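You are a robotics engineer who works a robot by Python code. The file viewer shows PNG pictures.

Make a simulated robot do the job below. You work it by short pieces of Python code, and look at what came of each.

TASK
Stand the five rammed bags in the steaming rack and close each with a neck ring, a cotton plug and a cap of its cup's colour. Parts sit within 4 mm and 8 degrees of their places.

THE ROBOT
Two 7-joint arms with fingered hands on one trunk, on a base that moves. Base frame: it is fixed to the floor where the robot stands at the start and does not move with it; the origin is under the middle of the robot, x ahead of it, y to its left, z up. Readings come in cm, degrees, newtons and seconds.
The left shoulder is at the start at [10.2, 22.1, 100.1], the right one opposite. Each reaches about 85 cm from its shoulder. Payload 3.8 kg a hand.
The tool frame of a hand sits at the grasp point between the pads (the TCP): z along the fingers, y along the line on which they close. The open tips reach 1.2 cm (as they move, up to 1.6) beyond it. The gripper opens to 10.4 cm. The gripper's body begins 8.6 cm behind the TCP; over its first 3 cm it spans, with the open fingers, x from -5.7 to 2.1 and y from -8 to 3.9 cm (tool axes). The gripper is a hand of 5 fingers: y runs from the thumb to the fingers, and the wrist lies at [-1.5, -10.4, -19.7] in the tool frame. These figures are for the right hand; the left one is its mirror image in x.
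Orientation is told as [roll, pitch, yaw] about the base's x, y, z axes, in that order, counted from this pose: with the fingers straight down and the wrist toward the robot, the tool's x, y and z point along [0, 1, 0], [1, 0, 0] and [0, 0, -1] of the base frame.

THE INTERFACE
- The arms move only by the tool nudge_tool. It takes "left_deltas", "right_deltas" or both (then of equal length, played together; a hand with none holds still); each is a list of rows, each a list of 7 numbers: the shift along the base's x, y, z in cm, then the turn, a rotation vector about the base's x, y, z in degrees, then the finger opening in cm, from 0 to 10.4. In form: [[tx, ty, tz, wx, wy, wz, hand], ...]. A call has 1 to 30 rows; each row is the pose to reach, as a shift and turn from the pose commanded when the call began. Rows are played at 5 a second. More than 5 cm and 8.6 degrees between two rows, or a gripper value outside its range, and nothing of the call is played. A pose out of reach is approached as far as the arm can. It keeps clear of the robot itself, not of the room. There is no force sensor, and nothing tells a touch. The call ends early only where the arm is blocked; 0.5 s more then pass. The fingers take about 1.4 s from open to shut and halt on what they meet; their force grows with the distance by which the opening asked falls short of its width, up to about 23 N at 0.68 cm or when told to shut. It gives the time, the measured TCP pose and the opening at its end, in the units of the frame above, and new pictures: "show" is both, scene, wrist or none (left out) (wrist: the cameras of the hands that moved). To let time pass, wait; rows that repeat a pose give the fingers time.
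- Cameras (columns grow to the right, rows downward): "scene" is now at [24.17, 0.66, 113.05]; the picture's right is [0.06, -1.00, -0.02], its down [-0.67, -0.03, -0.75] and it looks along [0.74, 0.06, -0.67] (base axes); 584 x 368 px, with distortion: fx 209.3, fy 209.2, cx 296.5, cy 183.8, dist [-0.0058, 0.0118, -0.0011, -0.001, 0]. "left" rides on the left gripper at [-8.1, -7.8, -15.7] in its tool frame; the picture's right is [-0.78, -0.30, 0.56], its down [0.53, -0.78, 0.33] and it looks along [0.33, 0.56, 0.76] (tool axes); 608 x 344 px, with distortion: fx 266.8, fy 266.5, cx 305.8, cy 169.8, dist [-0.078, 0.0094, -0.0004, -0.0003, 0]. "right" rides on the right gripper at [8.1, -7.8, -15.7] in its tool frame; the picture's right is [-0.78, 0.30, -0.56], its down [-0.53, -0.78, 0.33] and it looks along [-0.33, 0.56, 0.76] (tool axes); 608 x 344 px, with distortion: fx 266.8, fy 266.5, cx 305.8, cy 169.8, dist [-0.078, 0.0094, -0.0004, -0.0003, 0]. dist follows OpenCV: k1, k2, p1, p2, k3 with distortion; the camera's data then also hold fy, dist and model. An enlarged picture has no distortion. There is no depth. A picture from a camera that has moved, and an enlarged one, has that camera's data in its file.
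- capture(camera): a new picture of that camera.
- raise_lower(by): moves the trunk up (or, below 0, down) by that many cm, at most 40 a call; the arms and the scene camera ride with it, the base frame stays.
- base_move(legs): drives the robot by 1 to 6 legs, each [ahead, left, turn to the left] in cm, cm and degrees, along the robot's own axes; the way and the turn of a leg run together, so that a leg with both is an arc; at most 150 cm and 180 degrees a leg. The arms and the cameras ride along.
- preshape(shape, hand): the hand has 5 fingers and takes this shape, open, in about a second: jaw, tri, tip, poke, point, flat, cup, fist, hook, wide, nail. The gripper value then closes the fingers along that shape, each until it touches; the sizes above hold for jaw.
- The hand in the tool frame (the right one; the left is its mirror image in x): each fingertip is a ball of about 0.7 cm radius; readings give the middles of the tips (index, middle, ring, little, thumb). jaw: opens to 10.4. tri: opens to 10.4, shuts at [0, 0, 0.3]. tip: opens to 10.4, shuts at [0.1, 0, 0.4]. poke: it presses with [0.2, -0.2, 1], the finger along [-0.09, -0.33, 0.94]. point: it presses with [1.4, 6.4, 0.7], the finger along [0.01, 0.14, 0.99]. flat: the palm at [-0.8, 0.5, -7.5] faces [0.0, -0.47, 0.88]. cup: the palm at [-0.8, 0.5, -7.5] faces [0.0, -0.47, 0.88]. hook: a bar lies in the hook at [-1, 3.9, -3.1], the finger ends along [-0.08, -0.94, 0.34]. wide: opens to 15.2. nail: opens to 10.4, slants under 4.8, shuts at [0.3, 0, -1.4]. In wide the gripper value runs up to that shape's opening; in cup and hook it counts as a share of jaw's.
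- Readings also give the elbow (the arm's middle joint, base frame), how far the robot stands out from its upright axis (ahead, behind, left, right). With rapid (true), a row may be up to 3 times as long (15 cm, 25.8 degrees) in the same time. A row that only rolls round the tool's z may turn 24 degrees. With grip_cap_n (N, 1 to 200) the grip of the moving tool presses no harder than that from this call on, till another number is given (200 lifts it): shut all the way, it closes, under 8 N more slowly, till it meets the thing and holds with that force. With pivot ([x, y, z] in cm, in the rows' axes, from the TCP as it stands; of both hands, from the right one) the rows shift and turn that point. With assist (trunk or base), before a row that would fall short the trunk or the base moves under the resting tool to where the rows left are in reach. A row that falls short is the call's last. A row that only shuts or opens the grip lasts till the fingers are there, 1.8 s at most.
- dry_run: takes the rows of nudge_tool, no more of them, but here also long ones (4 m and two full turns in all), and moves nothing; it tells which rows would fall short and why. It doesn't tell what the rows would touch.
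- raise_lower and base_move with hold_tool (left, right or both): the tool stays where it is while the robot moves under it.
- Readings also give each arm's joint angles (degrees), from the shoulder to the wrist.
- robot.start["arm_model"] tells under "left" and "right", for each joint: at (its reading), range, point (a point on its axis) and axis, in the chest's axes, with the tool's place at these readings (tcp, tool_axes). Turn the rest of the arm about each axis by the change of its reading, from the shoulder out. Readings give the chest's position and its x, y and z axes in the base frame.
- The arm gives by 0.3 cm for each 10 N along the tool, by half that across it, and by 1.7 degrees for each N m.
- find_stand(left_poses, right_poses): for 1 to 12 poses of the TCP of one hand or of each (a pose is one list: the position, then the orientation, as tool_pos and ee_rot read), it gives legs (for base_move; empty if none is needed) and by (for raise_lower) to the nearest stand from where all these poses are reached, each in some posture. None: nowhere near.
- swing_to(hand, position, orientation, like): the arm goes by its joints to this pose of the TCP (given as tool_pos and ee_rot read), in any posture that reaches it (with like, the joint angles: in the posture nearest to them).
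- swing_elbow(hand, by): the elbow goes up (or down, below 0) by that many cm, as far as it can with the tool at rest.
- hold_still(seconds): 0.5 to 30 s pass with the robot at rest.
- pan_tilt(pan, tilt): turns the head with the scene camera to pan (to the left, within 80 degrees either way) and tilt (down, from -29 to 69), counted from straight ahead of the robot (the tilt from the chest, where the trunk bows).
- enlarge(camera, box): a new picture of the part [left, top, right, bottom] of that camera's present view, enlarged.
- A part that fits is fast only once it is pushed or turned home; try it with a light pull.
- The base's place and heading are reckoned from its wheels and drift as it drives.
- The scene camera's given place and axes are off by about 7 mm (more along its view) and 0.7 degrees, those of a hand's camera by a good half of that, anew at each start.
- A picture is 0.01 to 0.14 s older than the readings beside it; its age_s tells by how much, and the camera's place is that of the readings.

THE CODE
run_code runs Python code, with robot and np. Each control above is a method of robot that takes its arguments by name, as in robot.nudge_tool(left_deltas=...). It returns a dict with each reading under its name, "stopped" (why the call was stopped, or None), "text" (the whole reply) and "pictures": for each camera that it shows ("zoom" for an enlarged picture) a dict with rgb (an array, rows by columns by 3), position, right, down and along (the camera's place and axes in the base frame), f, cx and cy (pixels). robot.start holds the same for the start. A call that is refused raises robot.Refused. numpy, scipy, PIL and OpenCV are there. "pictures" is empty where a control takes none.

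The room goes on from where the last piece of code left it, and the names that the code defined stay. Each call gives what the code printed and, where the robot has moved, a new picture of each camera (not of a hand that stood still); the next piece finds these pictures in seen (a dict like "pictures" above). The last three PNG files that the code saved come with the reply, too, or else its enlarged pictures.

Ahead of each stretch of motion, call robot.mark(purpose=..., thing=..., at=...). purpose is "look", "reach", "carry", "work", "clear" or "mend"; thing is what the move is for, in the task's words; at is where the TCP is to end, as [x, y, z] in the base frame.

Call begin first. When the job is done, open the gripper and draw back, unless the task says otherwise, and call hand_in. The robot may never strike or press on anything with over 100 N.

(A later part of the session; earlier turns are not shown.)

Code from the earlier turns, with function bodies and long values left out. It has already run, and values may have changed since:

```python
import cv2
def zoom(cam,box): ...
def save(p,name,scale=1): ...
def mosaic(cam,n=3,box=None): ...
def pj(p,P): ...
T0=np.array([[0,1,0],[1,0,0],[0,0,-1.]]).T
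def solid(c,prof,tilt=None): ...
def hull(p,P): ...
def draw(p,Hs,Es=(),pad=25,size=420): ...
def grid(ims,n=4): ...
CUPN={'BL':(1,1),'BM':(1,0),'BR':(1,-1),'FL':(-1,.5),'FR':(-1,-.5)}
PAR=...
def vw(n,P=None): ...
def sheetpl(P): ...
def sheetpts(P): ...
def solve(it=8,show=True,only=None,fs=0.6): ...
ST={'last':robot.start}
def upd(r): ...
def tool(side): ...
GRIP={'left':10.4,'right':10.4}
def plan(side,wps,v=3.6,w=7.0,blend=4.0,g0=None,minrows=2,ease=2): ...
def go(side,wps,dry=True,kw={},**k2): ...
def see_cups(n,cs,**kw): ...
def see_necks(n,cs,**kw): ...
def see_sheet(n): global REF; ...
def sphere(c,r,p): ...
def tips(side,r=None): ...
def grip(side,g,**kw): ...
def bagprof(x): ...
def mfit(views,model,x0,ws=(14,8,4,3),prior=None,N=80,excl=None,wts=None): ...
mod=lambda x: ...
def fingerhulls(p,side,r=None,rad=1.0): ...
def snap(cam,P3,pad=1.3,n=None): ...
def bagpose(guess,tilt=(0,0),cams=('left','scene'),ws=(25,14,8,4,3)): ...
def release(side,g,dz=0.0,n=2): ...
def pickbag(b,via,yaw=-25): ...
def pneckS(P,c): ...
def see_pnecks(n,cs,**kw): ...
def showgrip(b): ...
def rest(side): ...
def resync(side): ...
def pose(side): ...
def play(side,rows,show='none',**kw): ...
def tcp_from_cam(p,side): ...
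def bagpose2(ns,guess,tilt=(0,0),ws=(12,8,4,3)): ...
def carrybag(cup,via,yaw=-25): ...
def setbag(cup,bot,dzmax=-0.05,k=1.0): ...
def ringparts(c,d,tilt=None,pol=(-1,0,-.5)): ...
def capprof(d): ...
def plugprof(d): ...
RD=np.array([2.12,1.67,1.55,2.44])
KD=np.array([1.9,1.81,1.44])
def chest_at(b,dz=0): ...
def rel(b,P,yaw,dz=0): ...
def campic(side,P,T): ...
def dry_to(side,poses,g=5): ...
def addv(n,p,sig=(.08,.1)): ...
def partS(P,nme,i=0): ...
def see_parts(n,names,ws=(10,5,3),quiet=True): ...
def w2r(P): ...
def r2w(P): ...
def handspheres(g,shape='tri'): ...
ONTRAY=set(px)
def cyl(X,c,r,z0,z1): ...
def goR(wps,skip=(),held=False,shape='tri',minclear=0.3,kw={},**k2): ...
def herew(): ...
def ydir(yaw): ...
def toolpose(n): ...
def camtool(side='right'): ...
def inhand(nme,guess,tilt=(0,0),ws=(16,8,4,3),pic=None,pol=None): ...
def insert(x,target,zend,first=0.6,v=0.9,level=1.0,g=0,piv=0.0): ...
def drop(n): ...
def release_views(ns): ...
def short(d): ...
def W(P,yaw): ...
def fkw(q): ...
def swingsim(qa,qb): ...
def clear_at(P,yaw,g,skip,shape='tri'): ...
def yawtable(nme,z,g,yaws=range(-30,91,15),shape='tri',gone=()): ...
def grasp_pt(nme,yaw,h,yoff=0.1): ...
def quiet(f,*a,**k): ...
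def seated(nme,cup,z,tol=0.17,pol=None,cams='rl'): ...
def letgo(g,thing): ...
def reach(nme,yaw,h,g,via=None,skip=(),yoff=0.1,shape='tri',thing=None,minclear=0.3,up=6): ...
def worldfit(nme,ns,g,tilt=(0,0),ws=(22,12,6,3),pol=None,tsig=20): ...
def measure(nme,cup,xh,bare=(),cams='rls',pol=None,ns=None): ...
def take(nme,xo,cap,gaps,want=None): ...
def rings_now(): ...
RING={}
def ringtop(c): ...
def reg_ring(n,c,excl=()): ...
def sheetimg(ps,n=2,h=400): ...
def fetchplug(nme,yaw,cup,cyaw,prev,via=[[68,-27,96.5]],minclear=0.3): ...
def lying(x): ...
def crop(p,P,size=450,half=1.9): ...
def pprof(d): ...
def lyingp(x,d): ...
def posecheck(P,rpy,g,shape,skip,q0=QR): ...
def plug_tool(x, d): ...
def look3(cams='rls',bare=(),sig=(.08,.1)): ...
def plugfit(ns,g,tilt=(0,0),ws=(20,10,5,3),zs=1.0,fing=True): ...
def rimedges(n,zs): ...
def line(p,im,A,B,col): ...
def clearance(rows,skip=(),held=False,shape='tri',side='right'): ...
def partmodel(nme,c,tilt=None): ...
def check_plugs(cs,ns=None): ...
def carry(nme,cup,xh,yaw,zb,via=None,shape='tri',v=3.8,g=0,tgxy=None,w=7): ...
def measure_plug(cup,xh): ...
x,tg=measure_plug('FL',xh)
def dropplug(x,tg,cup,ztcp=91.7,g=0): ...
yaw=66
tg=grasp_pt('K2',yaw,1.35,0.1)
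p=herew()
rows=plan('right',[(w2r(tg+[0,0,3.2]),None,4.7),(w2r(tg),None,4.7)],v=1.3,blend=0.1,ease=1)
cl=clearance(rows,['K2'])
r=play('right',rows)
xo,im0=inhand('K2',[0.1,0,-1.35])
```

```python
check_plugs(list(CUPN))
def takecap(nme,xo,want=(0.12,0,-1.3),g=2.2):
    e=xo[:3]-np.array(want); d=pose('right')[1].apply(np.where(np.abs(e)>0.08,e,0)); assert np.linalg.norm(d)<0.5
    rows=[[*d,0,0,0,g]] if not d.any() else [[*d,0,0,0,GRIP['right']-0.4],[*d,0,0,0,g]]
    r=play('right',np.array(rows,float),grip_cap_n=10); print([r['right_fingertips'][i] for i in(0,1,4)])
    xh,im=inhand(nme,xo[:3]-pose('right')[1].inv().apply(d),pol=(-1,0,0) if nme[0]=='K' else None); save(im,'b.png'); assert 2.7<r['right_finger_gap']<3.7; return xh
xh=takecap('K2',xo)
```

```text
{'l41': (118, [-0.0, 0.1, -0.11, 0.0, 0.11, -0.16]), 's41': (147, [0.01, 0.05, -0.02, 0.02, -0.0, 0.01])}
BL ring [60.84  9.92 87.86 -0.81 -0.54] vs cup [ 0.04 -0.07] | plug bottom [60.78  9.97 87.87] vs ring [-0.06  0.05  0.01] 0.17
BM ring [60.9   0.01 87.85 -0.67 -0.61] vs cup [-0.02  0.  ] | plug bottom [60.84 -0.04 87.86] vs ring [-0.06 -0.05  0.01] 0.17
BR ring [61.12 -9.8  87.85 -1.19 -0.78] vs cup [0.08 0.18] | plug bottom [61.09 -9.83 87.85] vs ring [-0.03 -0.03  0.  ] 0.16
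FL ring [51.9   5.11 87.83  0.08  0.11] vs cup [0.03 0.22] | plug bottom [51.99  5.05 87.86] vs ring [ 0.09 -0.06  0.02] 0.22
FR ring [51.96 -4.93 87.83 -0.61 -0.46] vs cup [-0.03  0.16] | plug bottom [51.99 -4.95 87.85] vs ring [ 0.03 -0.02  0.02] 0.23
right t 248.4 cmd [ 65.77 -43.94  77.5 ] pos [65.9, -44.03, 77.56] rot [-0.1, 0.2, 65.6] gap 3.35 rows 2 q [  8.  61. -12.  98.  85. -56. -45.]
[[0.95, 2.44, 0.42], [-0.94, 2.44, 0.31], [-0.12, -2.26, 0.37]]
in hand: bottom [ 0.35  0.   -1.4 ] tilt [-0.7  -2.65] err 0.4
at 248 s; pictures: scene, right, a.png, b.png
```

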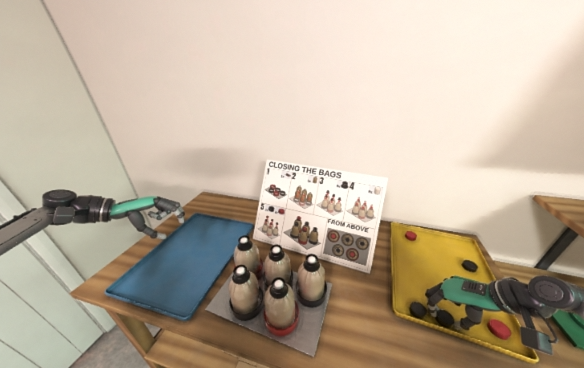

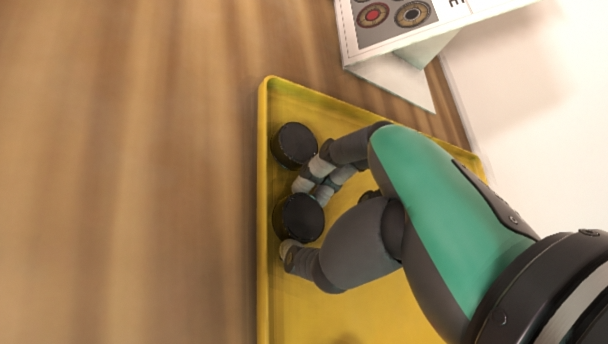

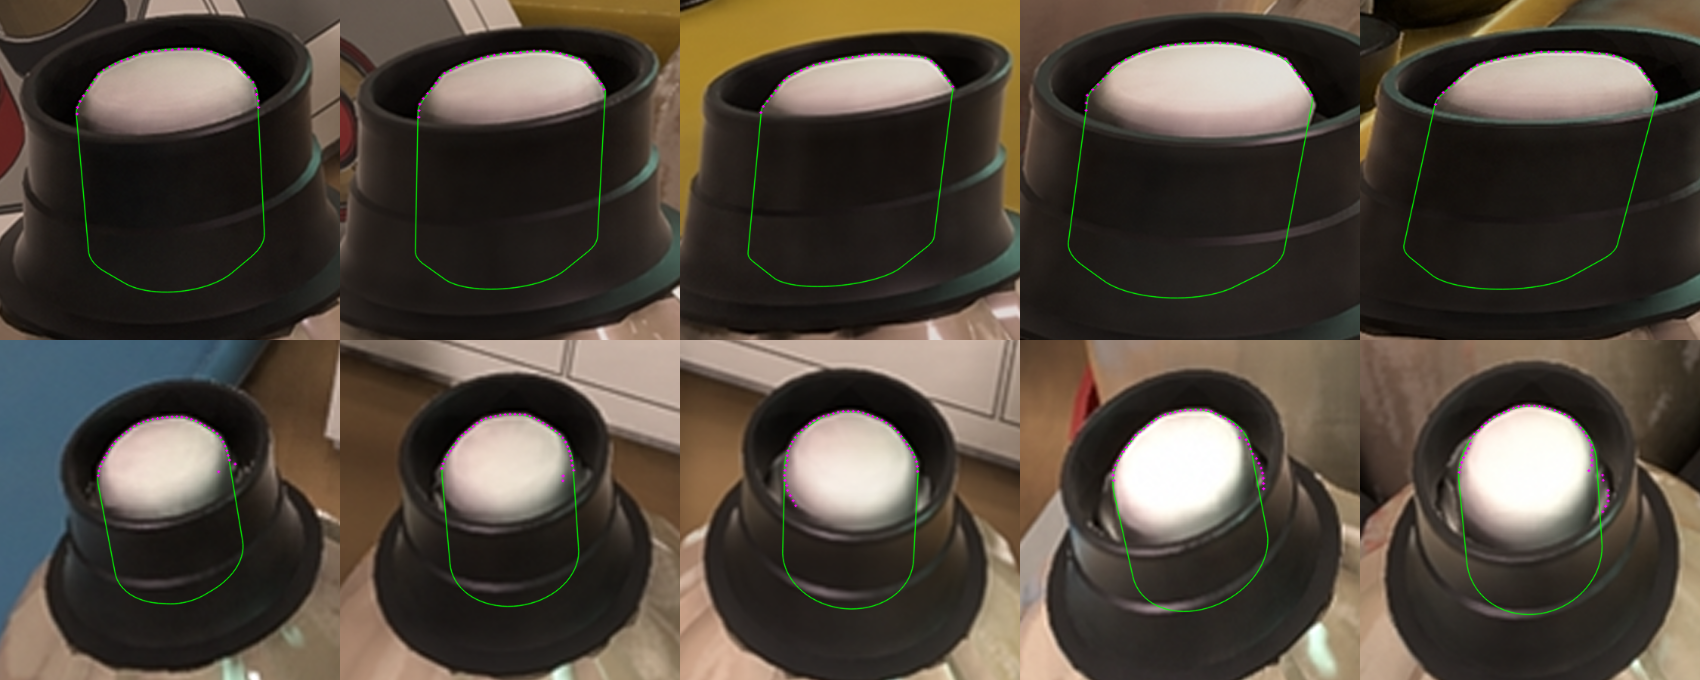

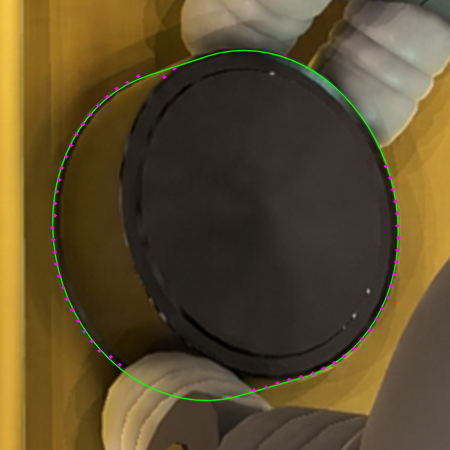

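```python
xh=np.array([0.28,0,-1.33,0,0])
r=carry('K2','BR',xh,55,91.2,via=[[64,-26,96]],v=3.4,g=2.2); print([r['right_fingertips'][i] for i in(0,1,4)])
```

```text
clear [('rim', 0.8), ('K1', 1.2), ('BM', 5.1), ('D1', 5.6)]
right t 252.3 cmd [ 60.95 -10.3   92.53] pos [61.07, -10.48, 92.53] rot [0.0, 0.0, 54.9] gap 3.37 rows 17 q [ 53.  25. -47. 108.  42. -82.  18.]
[[0.84, 2.53, 0.42], [-0.94, 2.44, 0.31], [-0.12, -2.26, 0.37]]
at 252 s; pictures: scene, right
```

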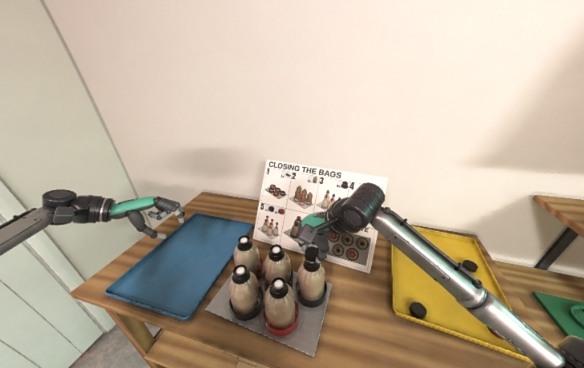

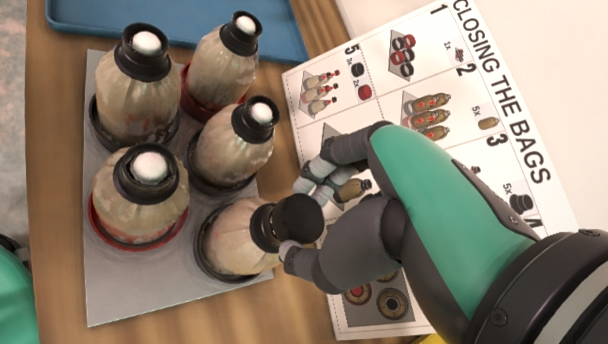

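```python
def captop(c,tilt): return solid(c,[(1.52,1.44)],tilt)
def capfit(nme,ns,g,tilt=(0,0),ws=(18,10,5,3),cup=None,fing=True,tsig=10):
    vs=[vw(n) for n in ns]; rr=dict(ST['last']); rr['right_tool_pos']=herew()
    pol=(-1,0,0) if nme[0]=='K' else (0,1,0.2)
    mod=lambda x:[(solid(x[:3],capprof(KD),x[3:]),dict(pol=pol),[])]
    ex=[(fingerhulls(p,'right',rr,0.75) if fing else [])+([hull(p,a[0]) for a in ringparts(RING[cup][:3],RD)] if cup and nme[0]=='K' else []) for p in vs]
    x,ims,e=mfit(vs,mod,[*g,*tilt],ws=ws,prior=[1,1,1,tsig,tsig],excl=ex,N=80)
    print('cap bottom',x[:3],'tilt',x[3:],'err',round(e,2)); return x,ims
def measure_cap(nme,cup,xh):
    ns=look3('rls',sig=(.15,.15)); p=vw(ns[0]); rr=dict(ST['last']); rr['right_tool_pos']=herew()
    P,T=toolpose(ns[0]); g=P+T@T0.T@xh[:3]
    reg_ring(ns[0],cup,fingerhulls(p,'right',rr,0.9)+[hull(p,solid(g,[(2.1,0),(2.1,1.5)]))]); solve(4,only=['v_'+ns[0]],show=False)
    P,T=toolpose(ns[0]); g=P+T@T0.T@xh[:3]; print('tool',P,'cmd',herew())
    x,ims=capfit(nme,ns,g,cup=cup); tg=RING[cup][:2]; print('target',tg,'miss',tg-x[:2],'in hand',(T@T0.T).T@(x[:3]-P))
    ims3=[draw(vw(n),[hull(vw(n),ringtop(cup))],size=450,pad=80) for n in ns]
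    save(grid(ims+ims3,3),'a.png'); ST['ns']=ns; return x,tg
x,tg=measure_cap('K2','BR',xh)
```

```text
{'r42': (73, [0.11, -0.07, -0.03, 0.02, -0.02, -0.04]), 'l42': (118, [-0.01, 0.1, -0.12, 0.0, 0.11, -0.16]), 's42': (88, [0.0, 0.04, -0.02, 0.02, -0.01, 0.0])}
tool [ 61.07 -10.1   92.58] cmd [ 60.96 -10.03  92.53]
cap bottom [61.21 -9.87 91.18] tilt [0.46 0.03] err 0.34
target [61.12 -9.8 ] miss [-0.09  0.07] in hand [ 0.27  0.02 -1.4 ]
at 252 s; pictures: a.png
```

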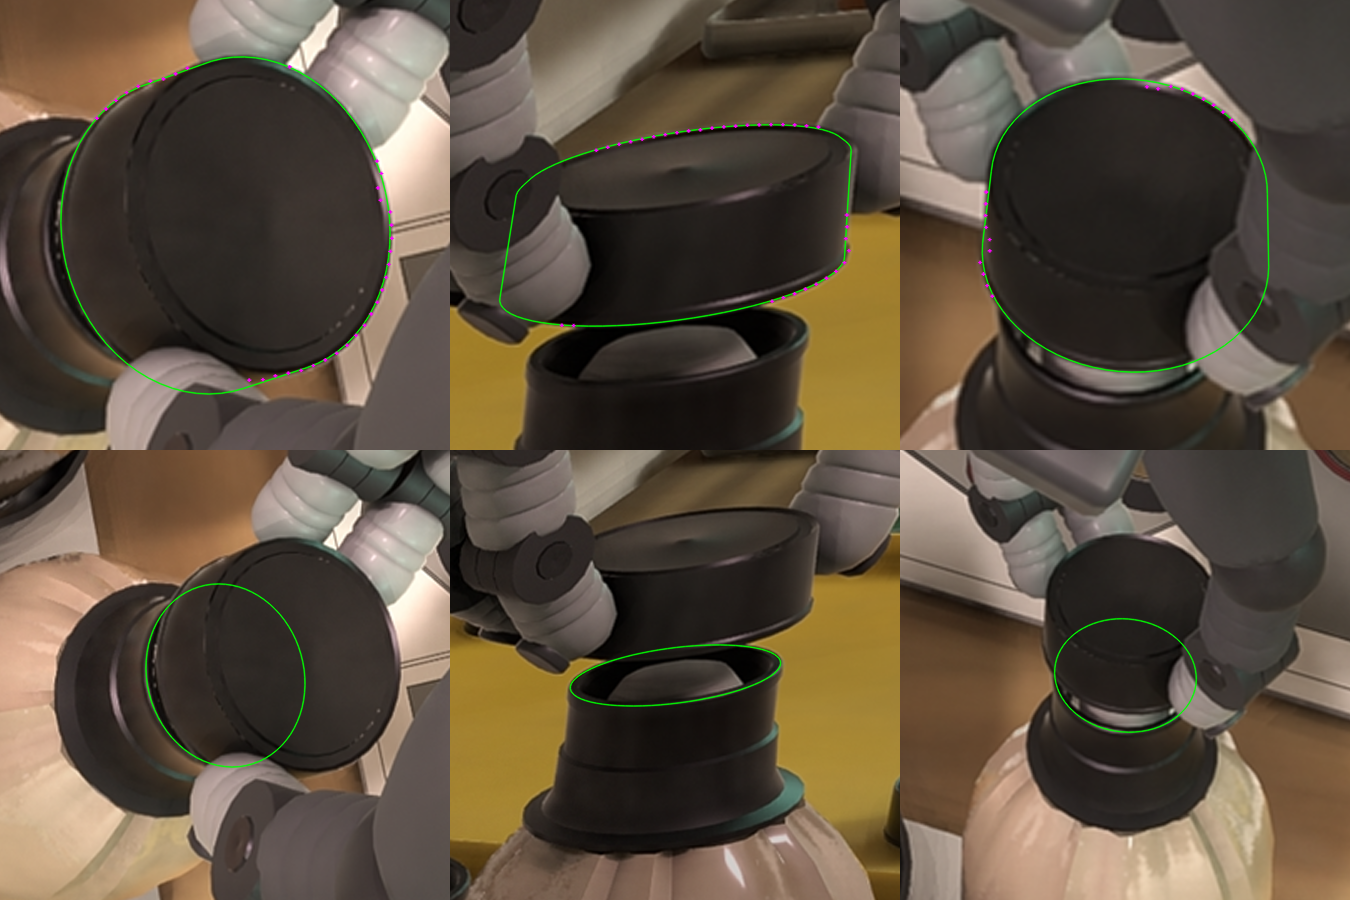

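```python
release_views(ST['ns'])
r=insert(x,tg,89.1,level=0.7,g=2.2,first=0.5)
```

```text
shift [-0.09  0.08 -2.08] rpy [-0.2   0.25 55.  ]
right t 253.4 cmd [ 60.86 -10.22  90.45] pos [60.85, -10.38, 90.55] rot [-0.1, 0.4, 54.9] gap 3.4 rows 4 q [ 51.  25. -48. 107.  41. -80.  18.]
at 253 s; pictures: scene, right
```

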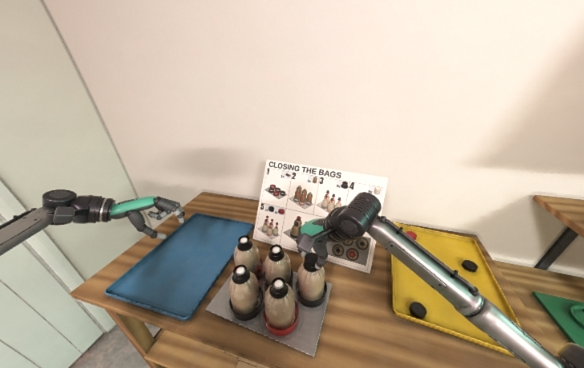

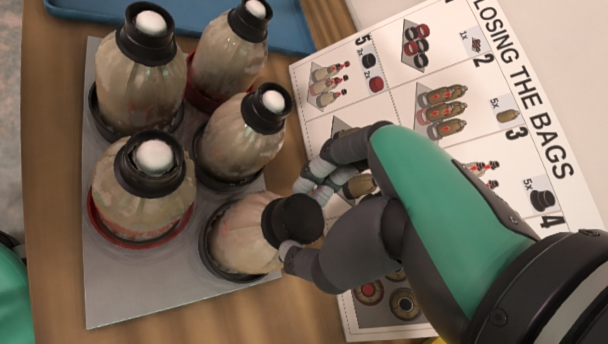

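```python
def cap_state(nme,cup,z=89.1,cams='rls',fing=True):
    ns=look3(cams,sig=(.15,.15))
    if 'r' in cams:
        for c in CUPN:
            if c!=cup and c not in CAPPED: quiet(reg_ring,ns[0],c)
        solve(3,only=['v_'+ns[0]],show=False); P,T=toolpose(ns[0]); print('tool',P,'cmd',herew())
    x,ims=capfit(nme,[n for n in ns if n[0]!='r'],[*RING[cup][:2],z],fing=fing,tsig=3,ws=(12,6,3)); print('vs ring',x[:3]-RING[cup][:3])
    if 'r' in cams: print('in hand',(T@T0.T).T@(x[:3]-P))
    ims3=[crop(vw(n),[*RING[cup][:2],89.3],450,3.2) for n in ns]
    save(grid(ims3+ims,3),'a.png'); release_views(ns); return x
CAPPED=set()
xc=cap_state('K2','BR')
```

```text
{'r43': (75, [0.13, 0.05, 0.0, -0.02, 0.02, -0.04]), 'l43': (120, [0.0, 0.1, -0.12, 0.0, 0.11, -0.16]), 's43': (93, [-0.0, 0.05, -0.01, 0.02, -0.0, 0.0])}
tool [ 60.98 -10.01  90.57] cmd [60.87 -9.95 90.45]
cap bottom [61.12 -9.72 89.27] tilt [2.25 2.74] err 0.35
vs ring [-0.    0.08  1.42]
in hand [ 0.33  0.06 -1.29]
at 253 s; pictures: a.png
```

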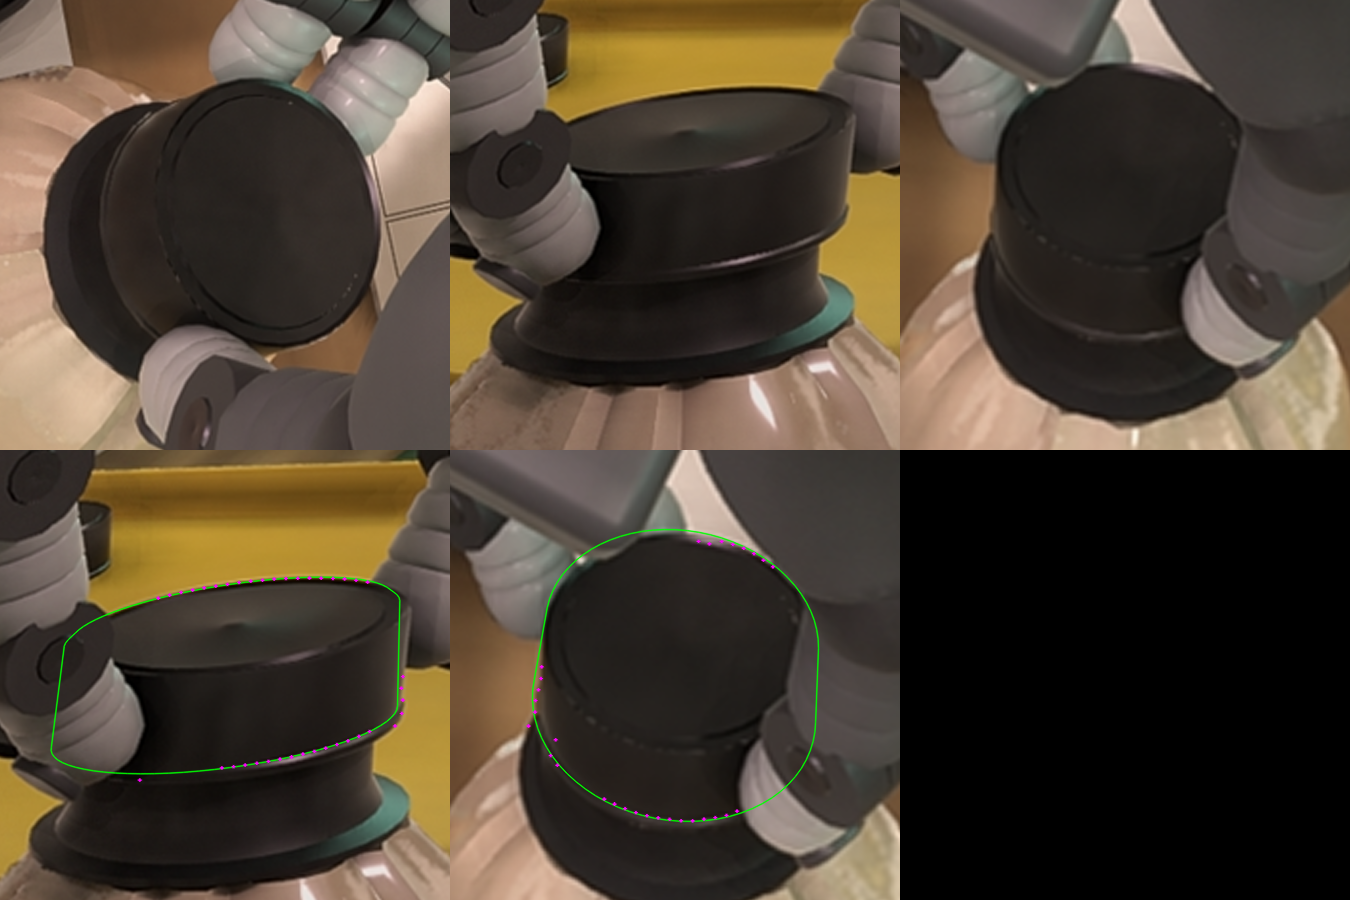

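```python
def sideshot(cup):
    z=snap('left',w2r(solid([*RING[cup][:2],88.0],[(2.3,0),(2.3,3)])),1.1); return z
b0=sideshot('BR')
robot.mark(purpose='work',thing='black cap',at=list(pose('right')[0]-[0,0,0.35]))
r=play('right',np.array([[0,0,-0.2,0,0,0,2.2],[0,0,-0.35,0,0,0,2.2],[0,0,-0.35,0,0,0,2.2]]))
b1_=sideshot('BR')
xc=cap_state('K2','BR')
save(np.hstack([b0['rgb'],b1_['rgb']]),'b.png',1.4); print(b0['cx'],b0['cy'],b1_['cx'],b1_['cy'])
```

```text
right t 254.2 cmd [ 60.86 -10.22  90.1 ] pos [60.94, -10.26, 90.44] rot [-0.2, 0.2, 54.9] gap 3.4 rows 3 q [ 51.  25. -48. 107.  41. -80.  18.]
{'r44': (74, [0.08, -0.0, 0.06, 0.0, 0.02, -0.11]), 'l44': (121, [-0.0, 0.11, -0.15, -0.01, 0.12, -0.16]), 's44': (94, [-0.01, 0.04, -0.03, 0.01, -0.0, 0.0])}
tool [ 60.94 -10.01  90.48] cmd [60.87 -9.95 90.1 ]
cap bottom [61.08 -9.7  89.29] tilt [2.43 2.49] err 0.32
vs ring [-0.04  0.1   1.44]
in hand [ 0.33  0.07 -1.19]
-705.2 680.0 -705.8 677.6
at 254 s; pictures: scene, a.png, b.png
```

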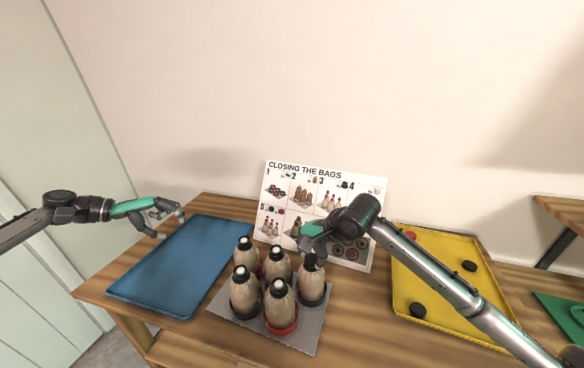

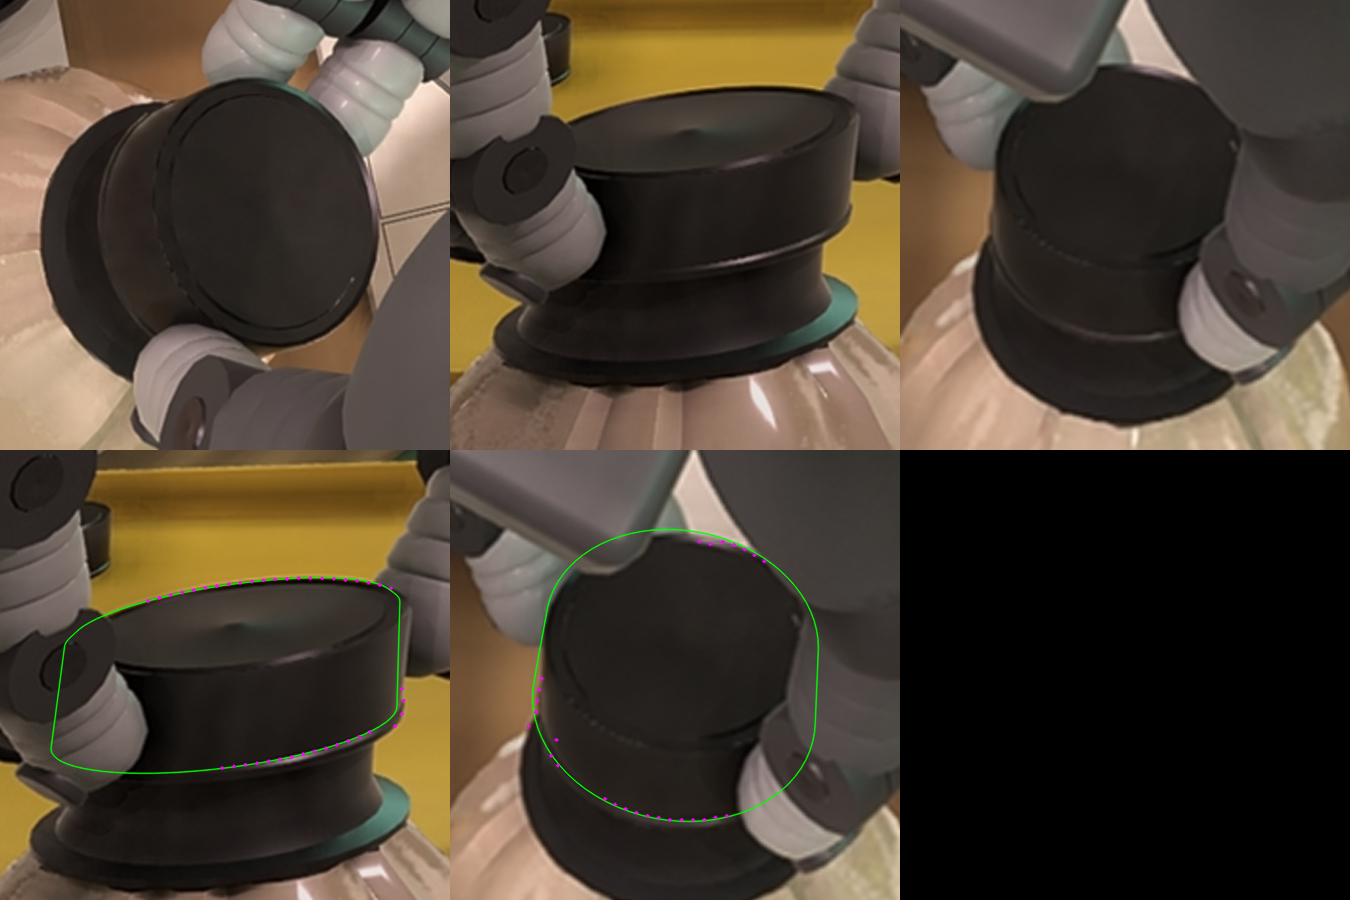

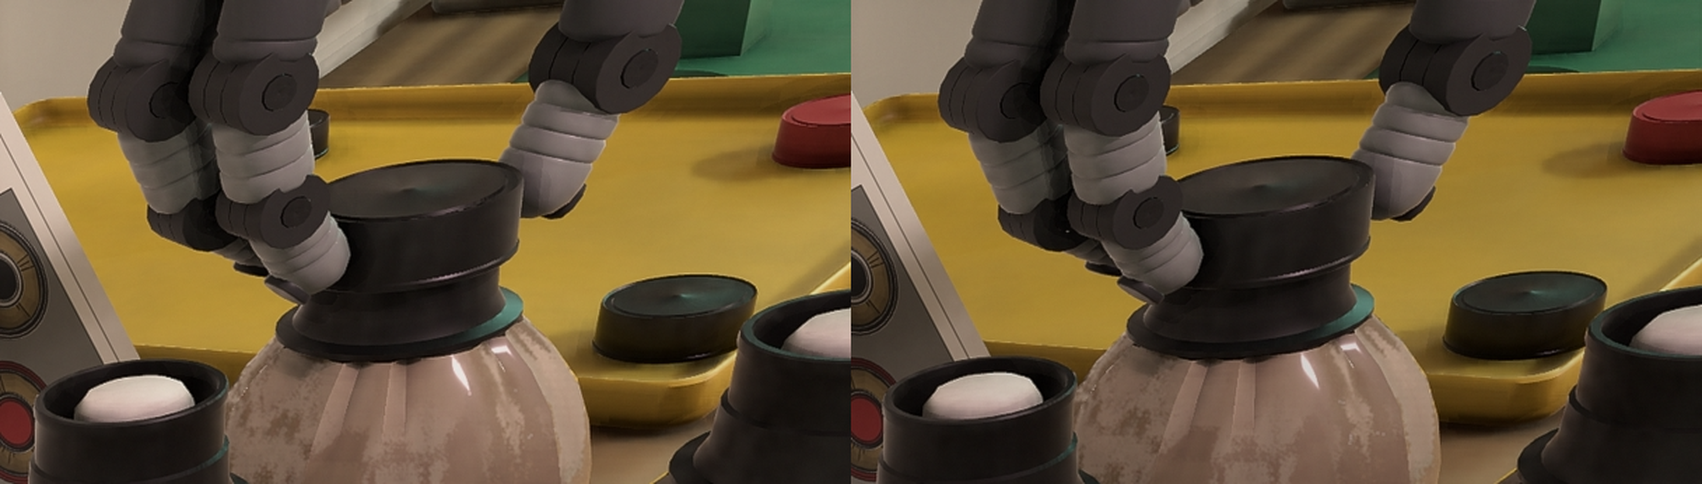

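```python
addv('sD',mosaic('scene',6,[265,170,380,262]),(.15,.15)); quiet(see_sheet,'sD')
addv('lD',mosaic('left',6,[300,20,460,170]),(.15,.15)); quiet(see_sheet,'lD'); solve(4,only=['v_sD','v_lD'],show=False)
pl=sheetpl(PAR)
def rect2(n,a0,b0,w,h,s):
    p=vw(n); U,W_=np.meshgrid(a0+np.arange(int(w*s))/s,b0+h-np.arange(int(h*s))/s)
    P=pl['o']+U[...,None]*pl['ex']+W_[...,None]*pl['ey']; uv=pj(p,P.reshape(-1,3)).reshape(U.shape+(2,)).astype(np.float32)
    return cv2.remap(p['rgb'],uv[...,0],uv[...,1],cv2.INTER_CUBIC)
ims=[rect2(n,14,3,12,10.5,55) for n in('s11','l7','l6','l9','s12','lD')]
save(grid(ims,3),'a.png',0.95)
```

```text
at 254 s; pictures: a.png
```

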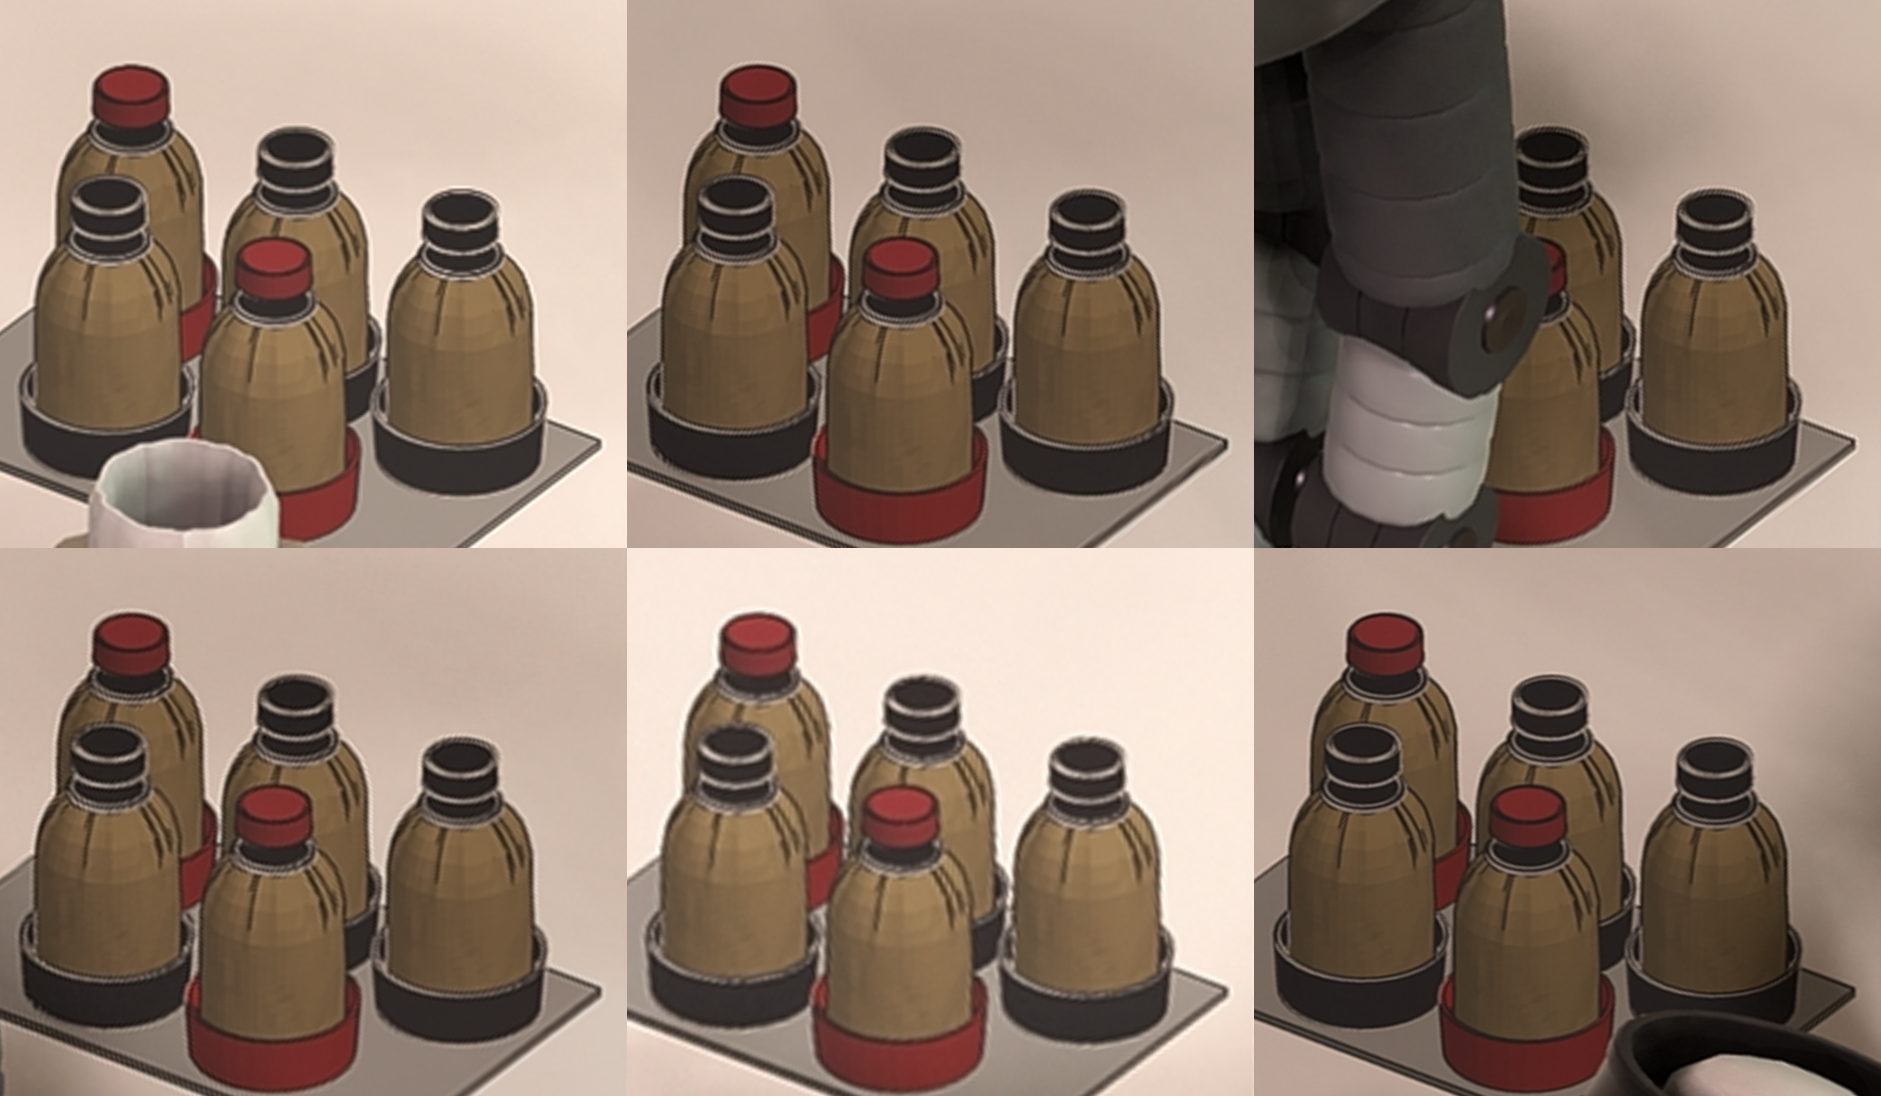

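```python
S_=200; im=rect2('lD',20.5,3.3,4.8,7.0,S_).copy()
k2=S_/(55*0.95); s=20.17*k2; se,ce=0.54,0.842
cx=((461/(55*.95)+14)-20.5)*S_; ytop=(7.0+3.3-(13.5-209/(55*.95)))*S_
def ell(im,r,z,col,ztop): cv2.ellipse(im,(int(cx*16),int((ytop+(ztop-z)*s*ce)*16)),(int(r*s*16),int(r*s*se*16)),0,0,360,col,1,cv2.LINE_AA,4)
outs=[]
for ztop in(90.62,90.38):
    i2=im.copy()
    for r_,z in((1.8,ztop),(1.89,ztop-1.44),(2.12,87.86),(4.33,79.48),(4.12,76.48)): ell(i2,r_,z,(0,255,0),ztop)
    outs.append(i2)
save(np.hstack(outs),'a.png',0.8)
ns=look3('ls',sig=(.15,.15)); p=vw(ns[0])
save(np.hstack([draw(p,[hull(p,solid([*RING['BR'][:2],z],capprof(KD)))]+[hull(p,solid(RING['BR'][:3],[(2.12,0)]))],size=600) for z in(89.1,89.2,89.3)]),'b.png'); release_views(ns)
```

```text
{'l45': (121, [-0.0, 0.11, -0.15, -0.01, 0.12, -0.16]), 's45': (94, [-0.01, 0.04, -0.03, 0.01, -0.0, 0.0])}
at 254 s; pictures: a.png, b.png
```

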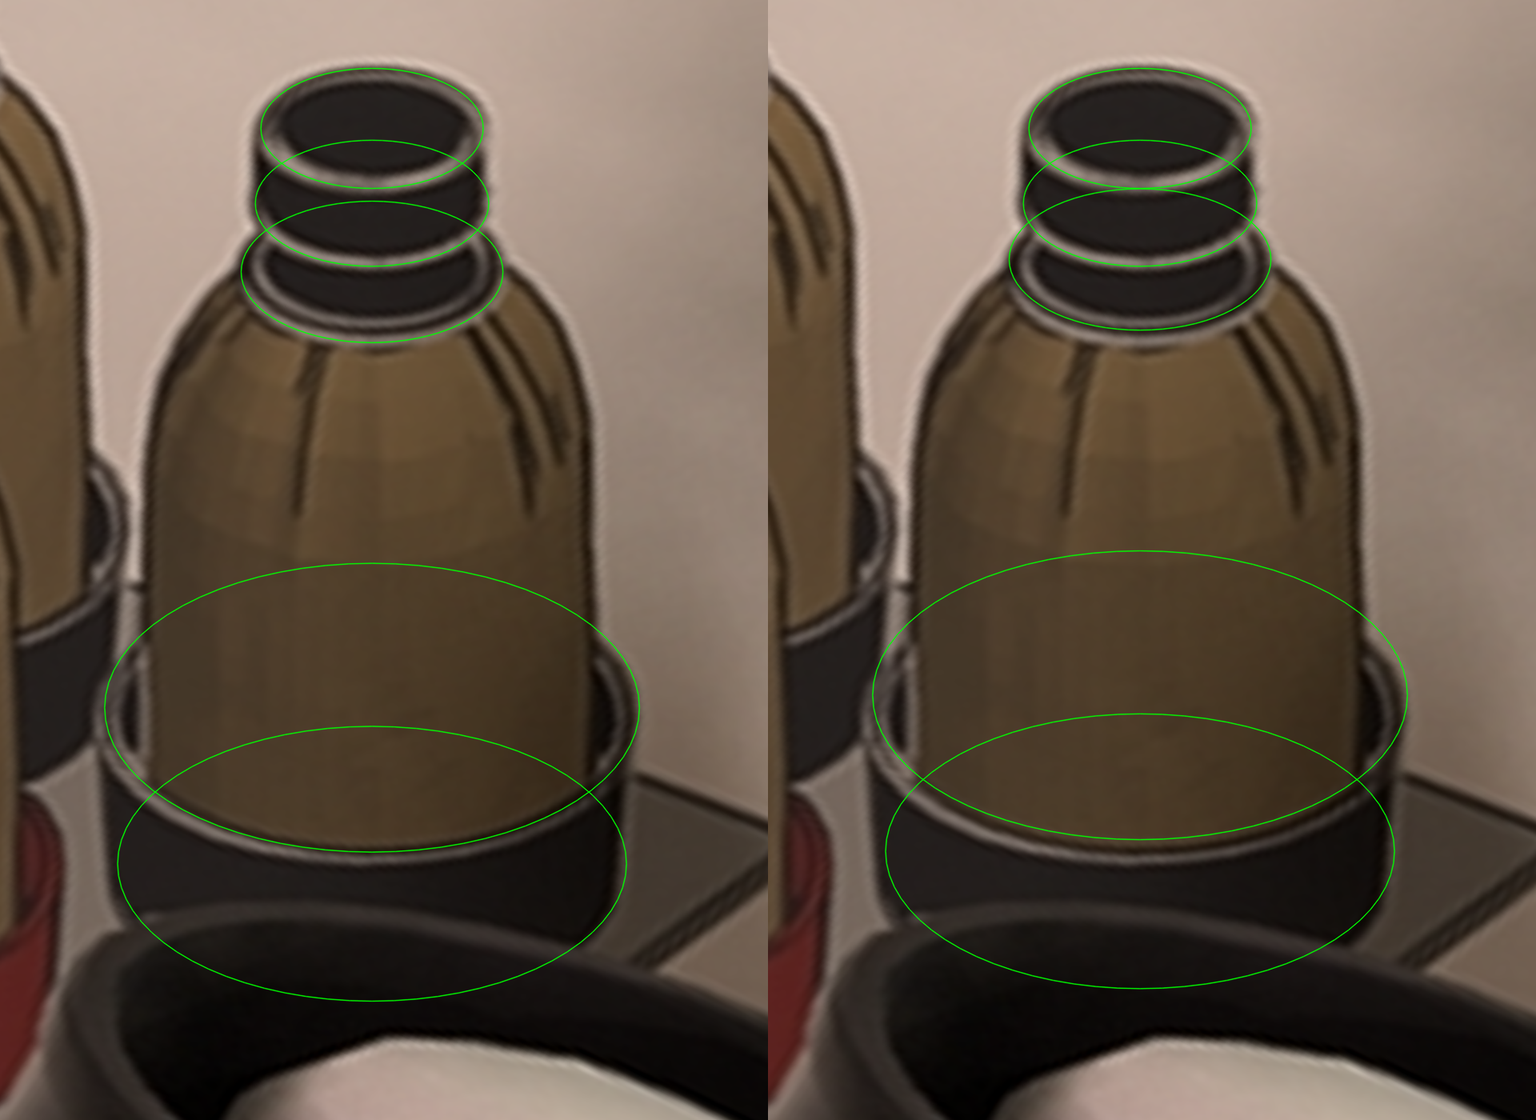

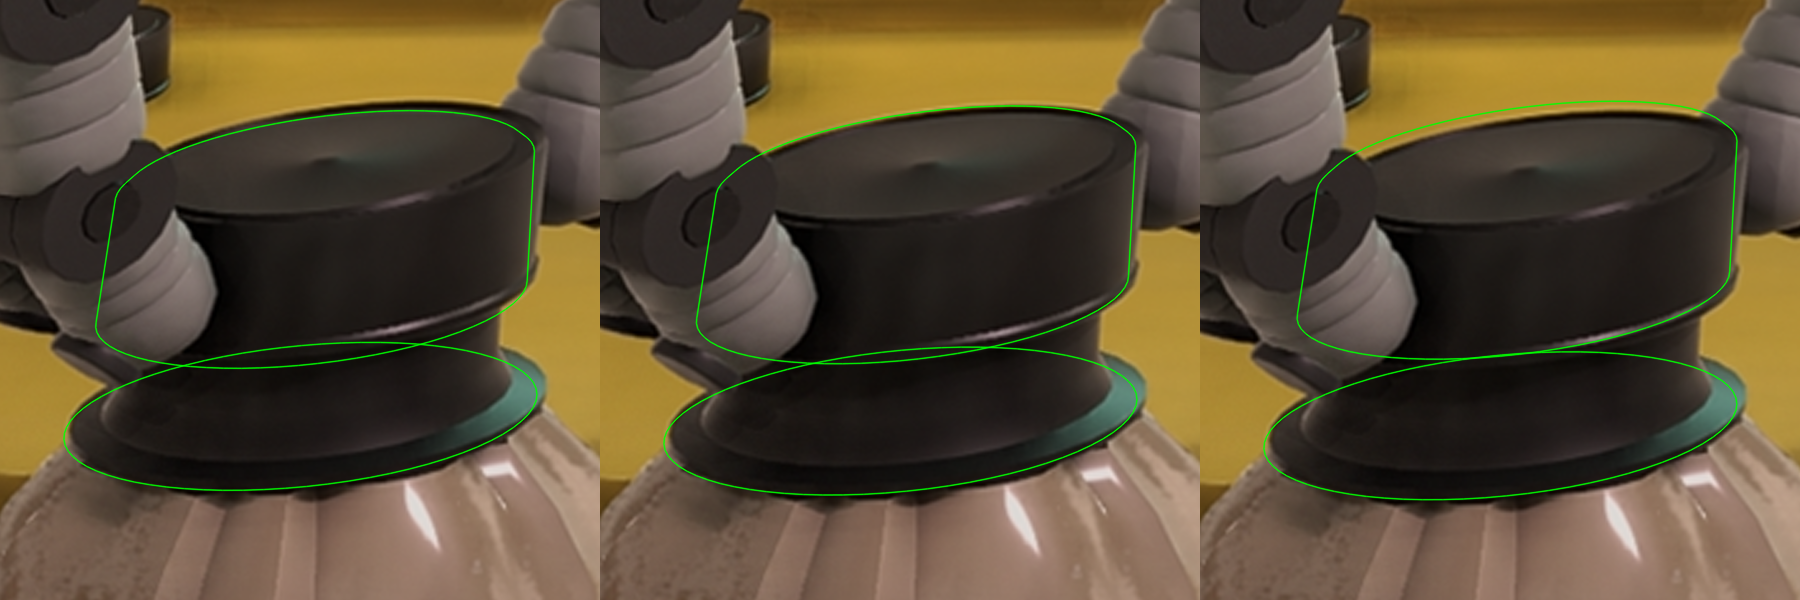

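```python
print(ONTRAY,CAPPED,GRIP,herew(),pose('right'))
yawtable('K1',77.6,4.6,yaws=range(30,105,10))
yawtable('K3',77.6,4.6,yaws=range(-30,91,15))
yawtable('D1',77.6,4.6,yaws=range(0,91,15))
```

```text
{'D2', 'K1', 'K3', 'D1'} set() {'left': 4.6, 'right': 2.2} [60.87 -9.95 90.1 ] (array([ 60.86, -10.22,  90.1 ]), Rotation.from_matrix(array([[ 0.57, -0.82, -0.  ],
                            [ 0.82,  0.57,  0.01],
                            [-0.  , -0.  ,  1.  ]])))
K1 [ 66.12 -37.35  77.6 ]
   30 [('rim', -0.5), ('sheet', 10.0)] ik 0.0 31 [ 26.  69. -43. 113.  43. -45.  33.]
   40 [('rim', -0.4), ('sheet', 9.9)] ik 0.0 34 [ 26.  70. -42. 110.  54. -41.  15.]
   50 [('rim', -0.1), ('sheet', 9.9)] ik 0.0 37 [ 27.  69. -41. 107.  67. -41.  -4.]
   60 [('rim', 0.3), ('sheet', 10.0)] ik 0.0 41 [ 27.  67. -40. 103.  79. -44. -23.]
   70 [('rim', 0.8), ('sheet', 9.9)] ik 0.0 45 [ 29.  65. -38.  99.  87. -50. -40.]
   80 [('rim', 1.3), ('D1', 9.9)] ik 0.0 50 [ 31.  61. -37.  94.  92. -57. -53.]
   90 [('rim', 1.1), ('D1', 9.6)] ik 0.0 51 [ 34.  58. -38.  89.  95. -64. -65.]
   100 [('rim', 0.6), ('D1', 9.6)] ik 0.0 44 [ 38.  56. -40.  85.  97. -71. -75.]
K3 [ 87.14 -53.96  77.6 ]
   -30 [('D1', 12.0), ('wall', 13.5)] ik 0.0 55 [ 53.  45. -43.  57.  28. -60.  57.]
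   -15 [('D1', 11.3), ('wall', 13.2)] ik 0.0 56 [ 51.  48. -42.  58.  38. -52.  40.]
   0 [('D1', 11.0), ('D2', 13.1)] ik 0.0 54 [ 50.  49. -40.  56.  51. -47.  16.]
   15 [('D1', 11.2), ('D2', 12.4)] ik 0.0 47 [ 52.  48. -38.  49.  66. -46. -13.]
   30 [('D1', 11.8), ('D2', 11.8)] ik 0.0 34 [ 57.  44. -34.  36.  78. -52. -42.]
   45 [('D2', 11.6), ('wall', 12.0)] ik 0.9 16 [ 66.  38. -31.  18.  81. -60. -69.]
   60 [('D2', 11.7), ('wall', 11.8)] ik 3.0 22 [ 64.  40. -34.  24.  87. -66. -80.]
   75 [('D2', 11.6), ('wall', 12.0)] ik 5.4 0 [  77.   33.  -38.    2.   85.  -76. -102.]
   90 [('D2', 11.7), ('wall', 11.8)] ik 7.4 1 [  78.   33.  -41.    3.   84.  -84. -113.]
D1 [ 68.28 -54.55  77.6 ]
   0 [('rim', 0.3), ('K3', 12.5)] ik 0.0 35 [ 16.  90. -42. 109.  38. -36.  67.]
   15 [('rim', 0.3), ('K3', 12.4)] ik 0.0 39 [ 15.  91. -42. 105.  54. -24.  41.]
   30 [('rim', 0.6), ('K3', 12.5)] ik 0.0 44 [ 14.  91. -40. 100.  88. -21.  -5.]
   45 [('rim', 1.0), ('K1', 11.9)] ik 0.0 50 [ 12.  87. -34.  94. 113. -29. -44.]
   60 [('rim', 1.7), ('K1', 11.3)] ik 0.0 49 [  8.  79. -22.  86. 115. -46. -63.]
   75 [('rim', 2.6), ('K1', 10.9)] ik 0.0 52 [ 16.  70. -20.  78. 110. -63. -77.]
   90 [('rim', 2.8), ('K1', 10.9)] ik 0.0 39 [ 27.  65. -26.  70. 107. -76. -90.]
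at 254 s; pictures: none, as the robot has not moved
```

```python
robot.mark(purpose='clear',thing='black cap',at=list(pose('right')[0]+[0,0,5]))
play('right',np.array([[0,0,0.35,0,0,0,4.7]]*3,float))
CAPPED.add('BR')
xo=reach('K1',75,h=1.3,g=4.7,via=[[65,-26,96]],skip=['BR'],yoff=0.1,minclear=0.25)
```

```text
right t 255.3 cmd [ 60.86 -10.22  90.45] pos [60.95, -10.38, 90.46] rot [-0.1, 0.3, 54.9] gap 4.5 rows 3 q [ 51.  25. -48. 107.  41. -80.  18.]
clear [('rim', 1.0), ('BM', 3.6), ('FR', 6.5), ('sheet', 9.9)]
right t 258.5 cmd [ 65.81 -37.77  77.56] pos [65.85, -37.8, 77.63] rot [-0.1, -0.1, 74.9] gap 4.67 rows 14 q [ 20.  54. -21.  96.  81. -62. -48.]
in hand: bottom [ 0.13  0.12 -1.38] tilt [-1.24 -0.49] err 0.31
at 259 s; pictures: scene, right, a.png
```

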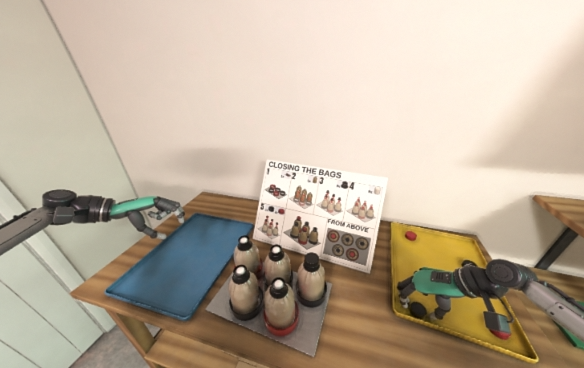

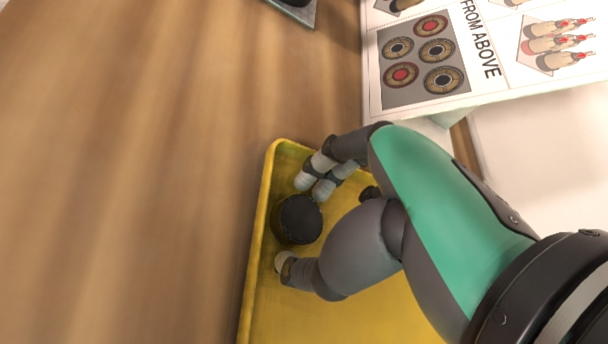

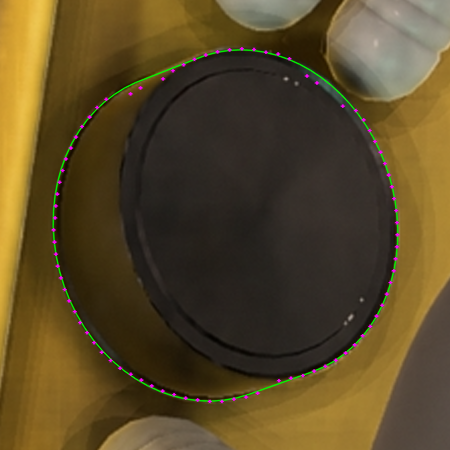

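```python
xh=takecap('K1',xo)
print(xh)
xh=np.array([0.28,0,-1.33,0,0])
r=carry('K1','BM',xh,58,91.2,via=[[63,-24,96.5]],v=3.4,g=2.2)
```

```text
right t 259.8 cmd [ 65.7  -37.74  77.56] pos [65.73, -37.93, 77.63] rot [-0.1, -0.1, 74.9] gap 3.47 rows 2 q [ 20.  54. -21.  96.  81. -62. -48.]
[[0.86, 2.37, 0.44], [-0.96, 2.45, 0.4], [0.02, -2.28, 0.16]]
in hand: bottom [ 0.31 -0.14 -1.45] tilt [-2.5 -0.9] err 0.18
[ 0.31 -0.14 -1.45 -2.5  -0.9 ]
clear [('rim', 1.2), ('BR', 2.4), ('FR', 5.0), ('BL', 5.3)]
right t 263.8 cmd [60.84 -0.5  92.53] pos [60.87, -0.6, 92.49] rot [0.1, 0.1, 57.9] gap 3.09 rows 18 q [ 61.   9. -53.  90.  39. -79.  17.]
at 264 s; pictures: scene, right, b.png
```

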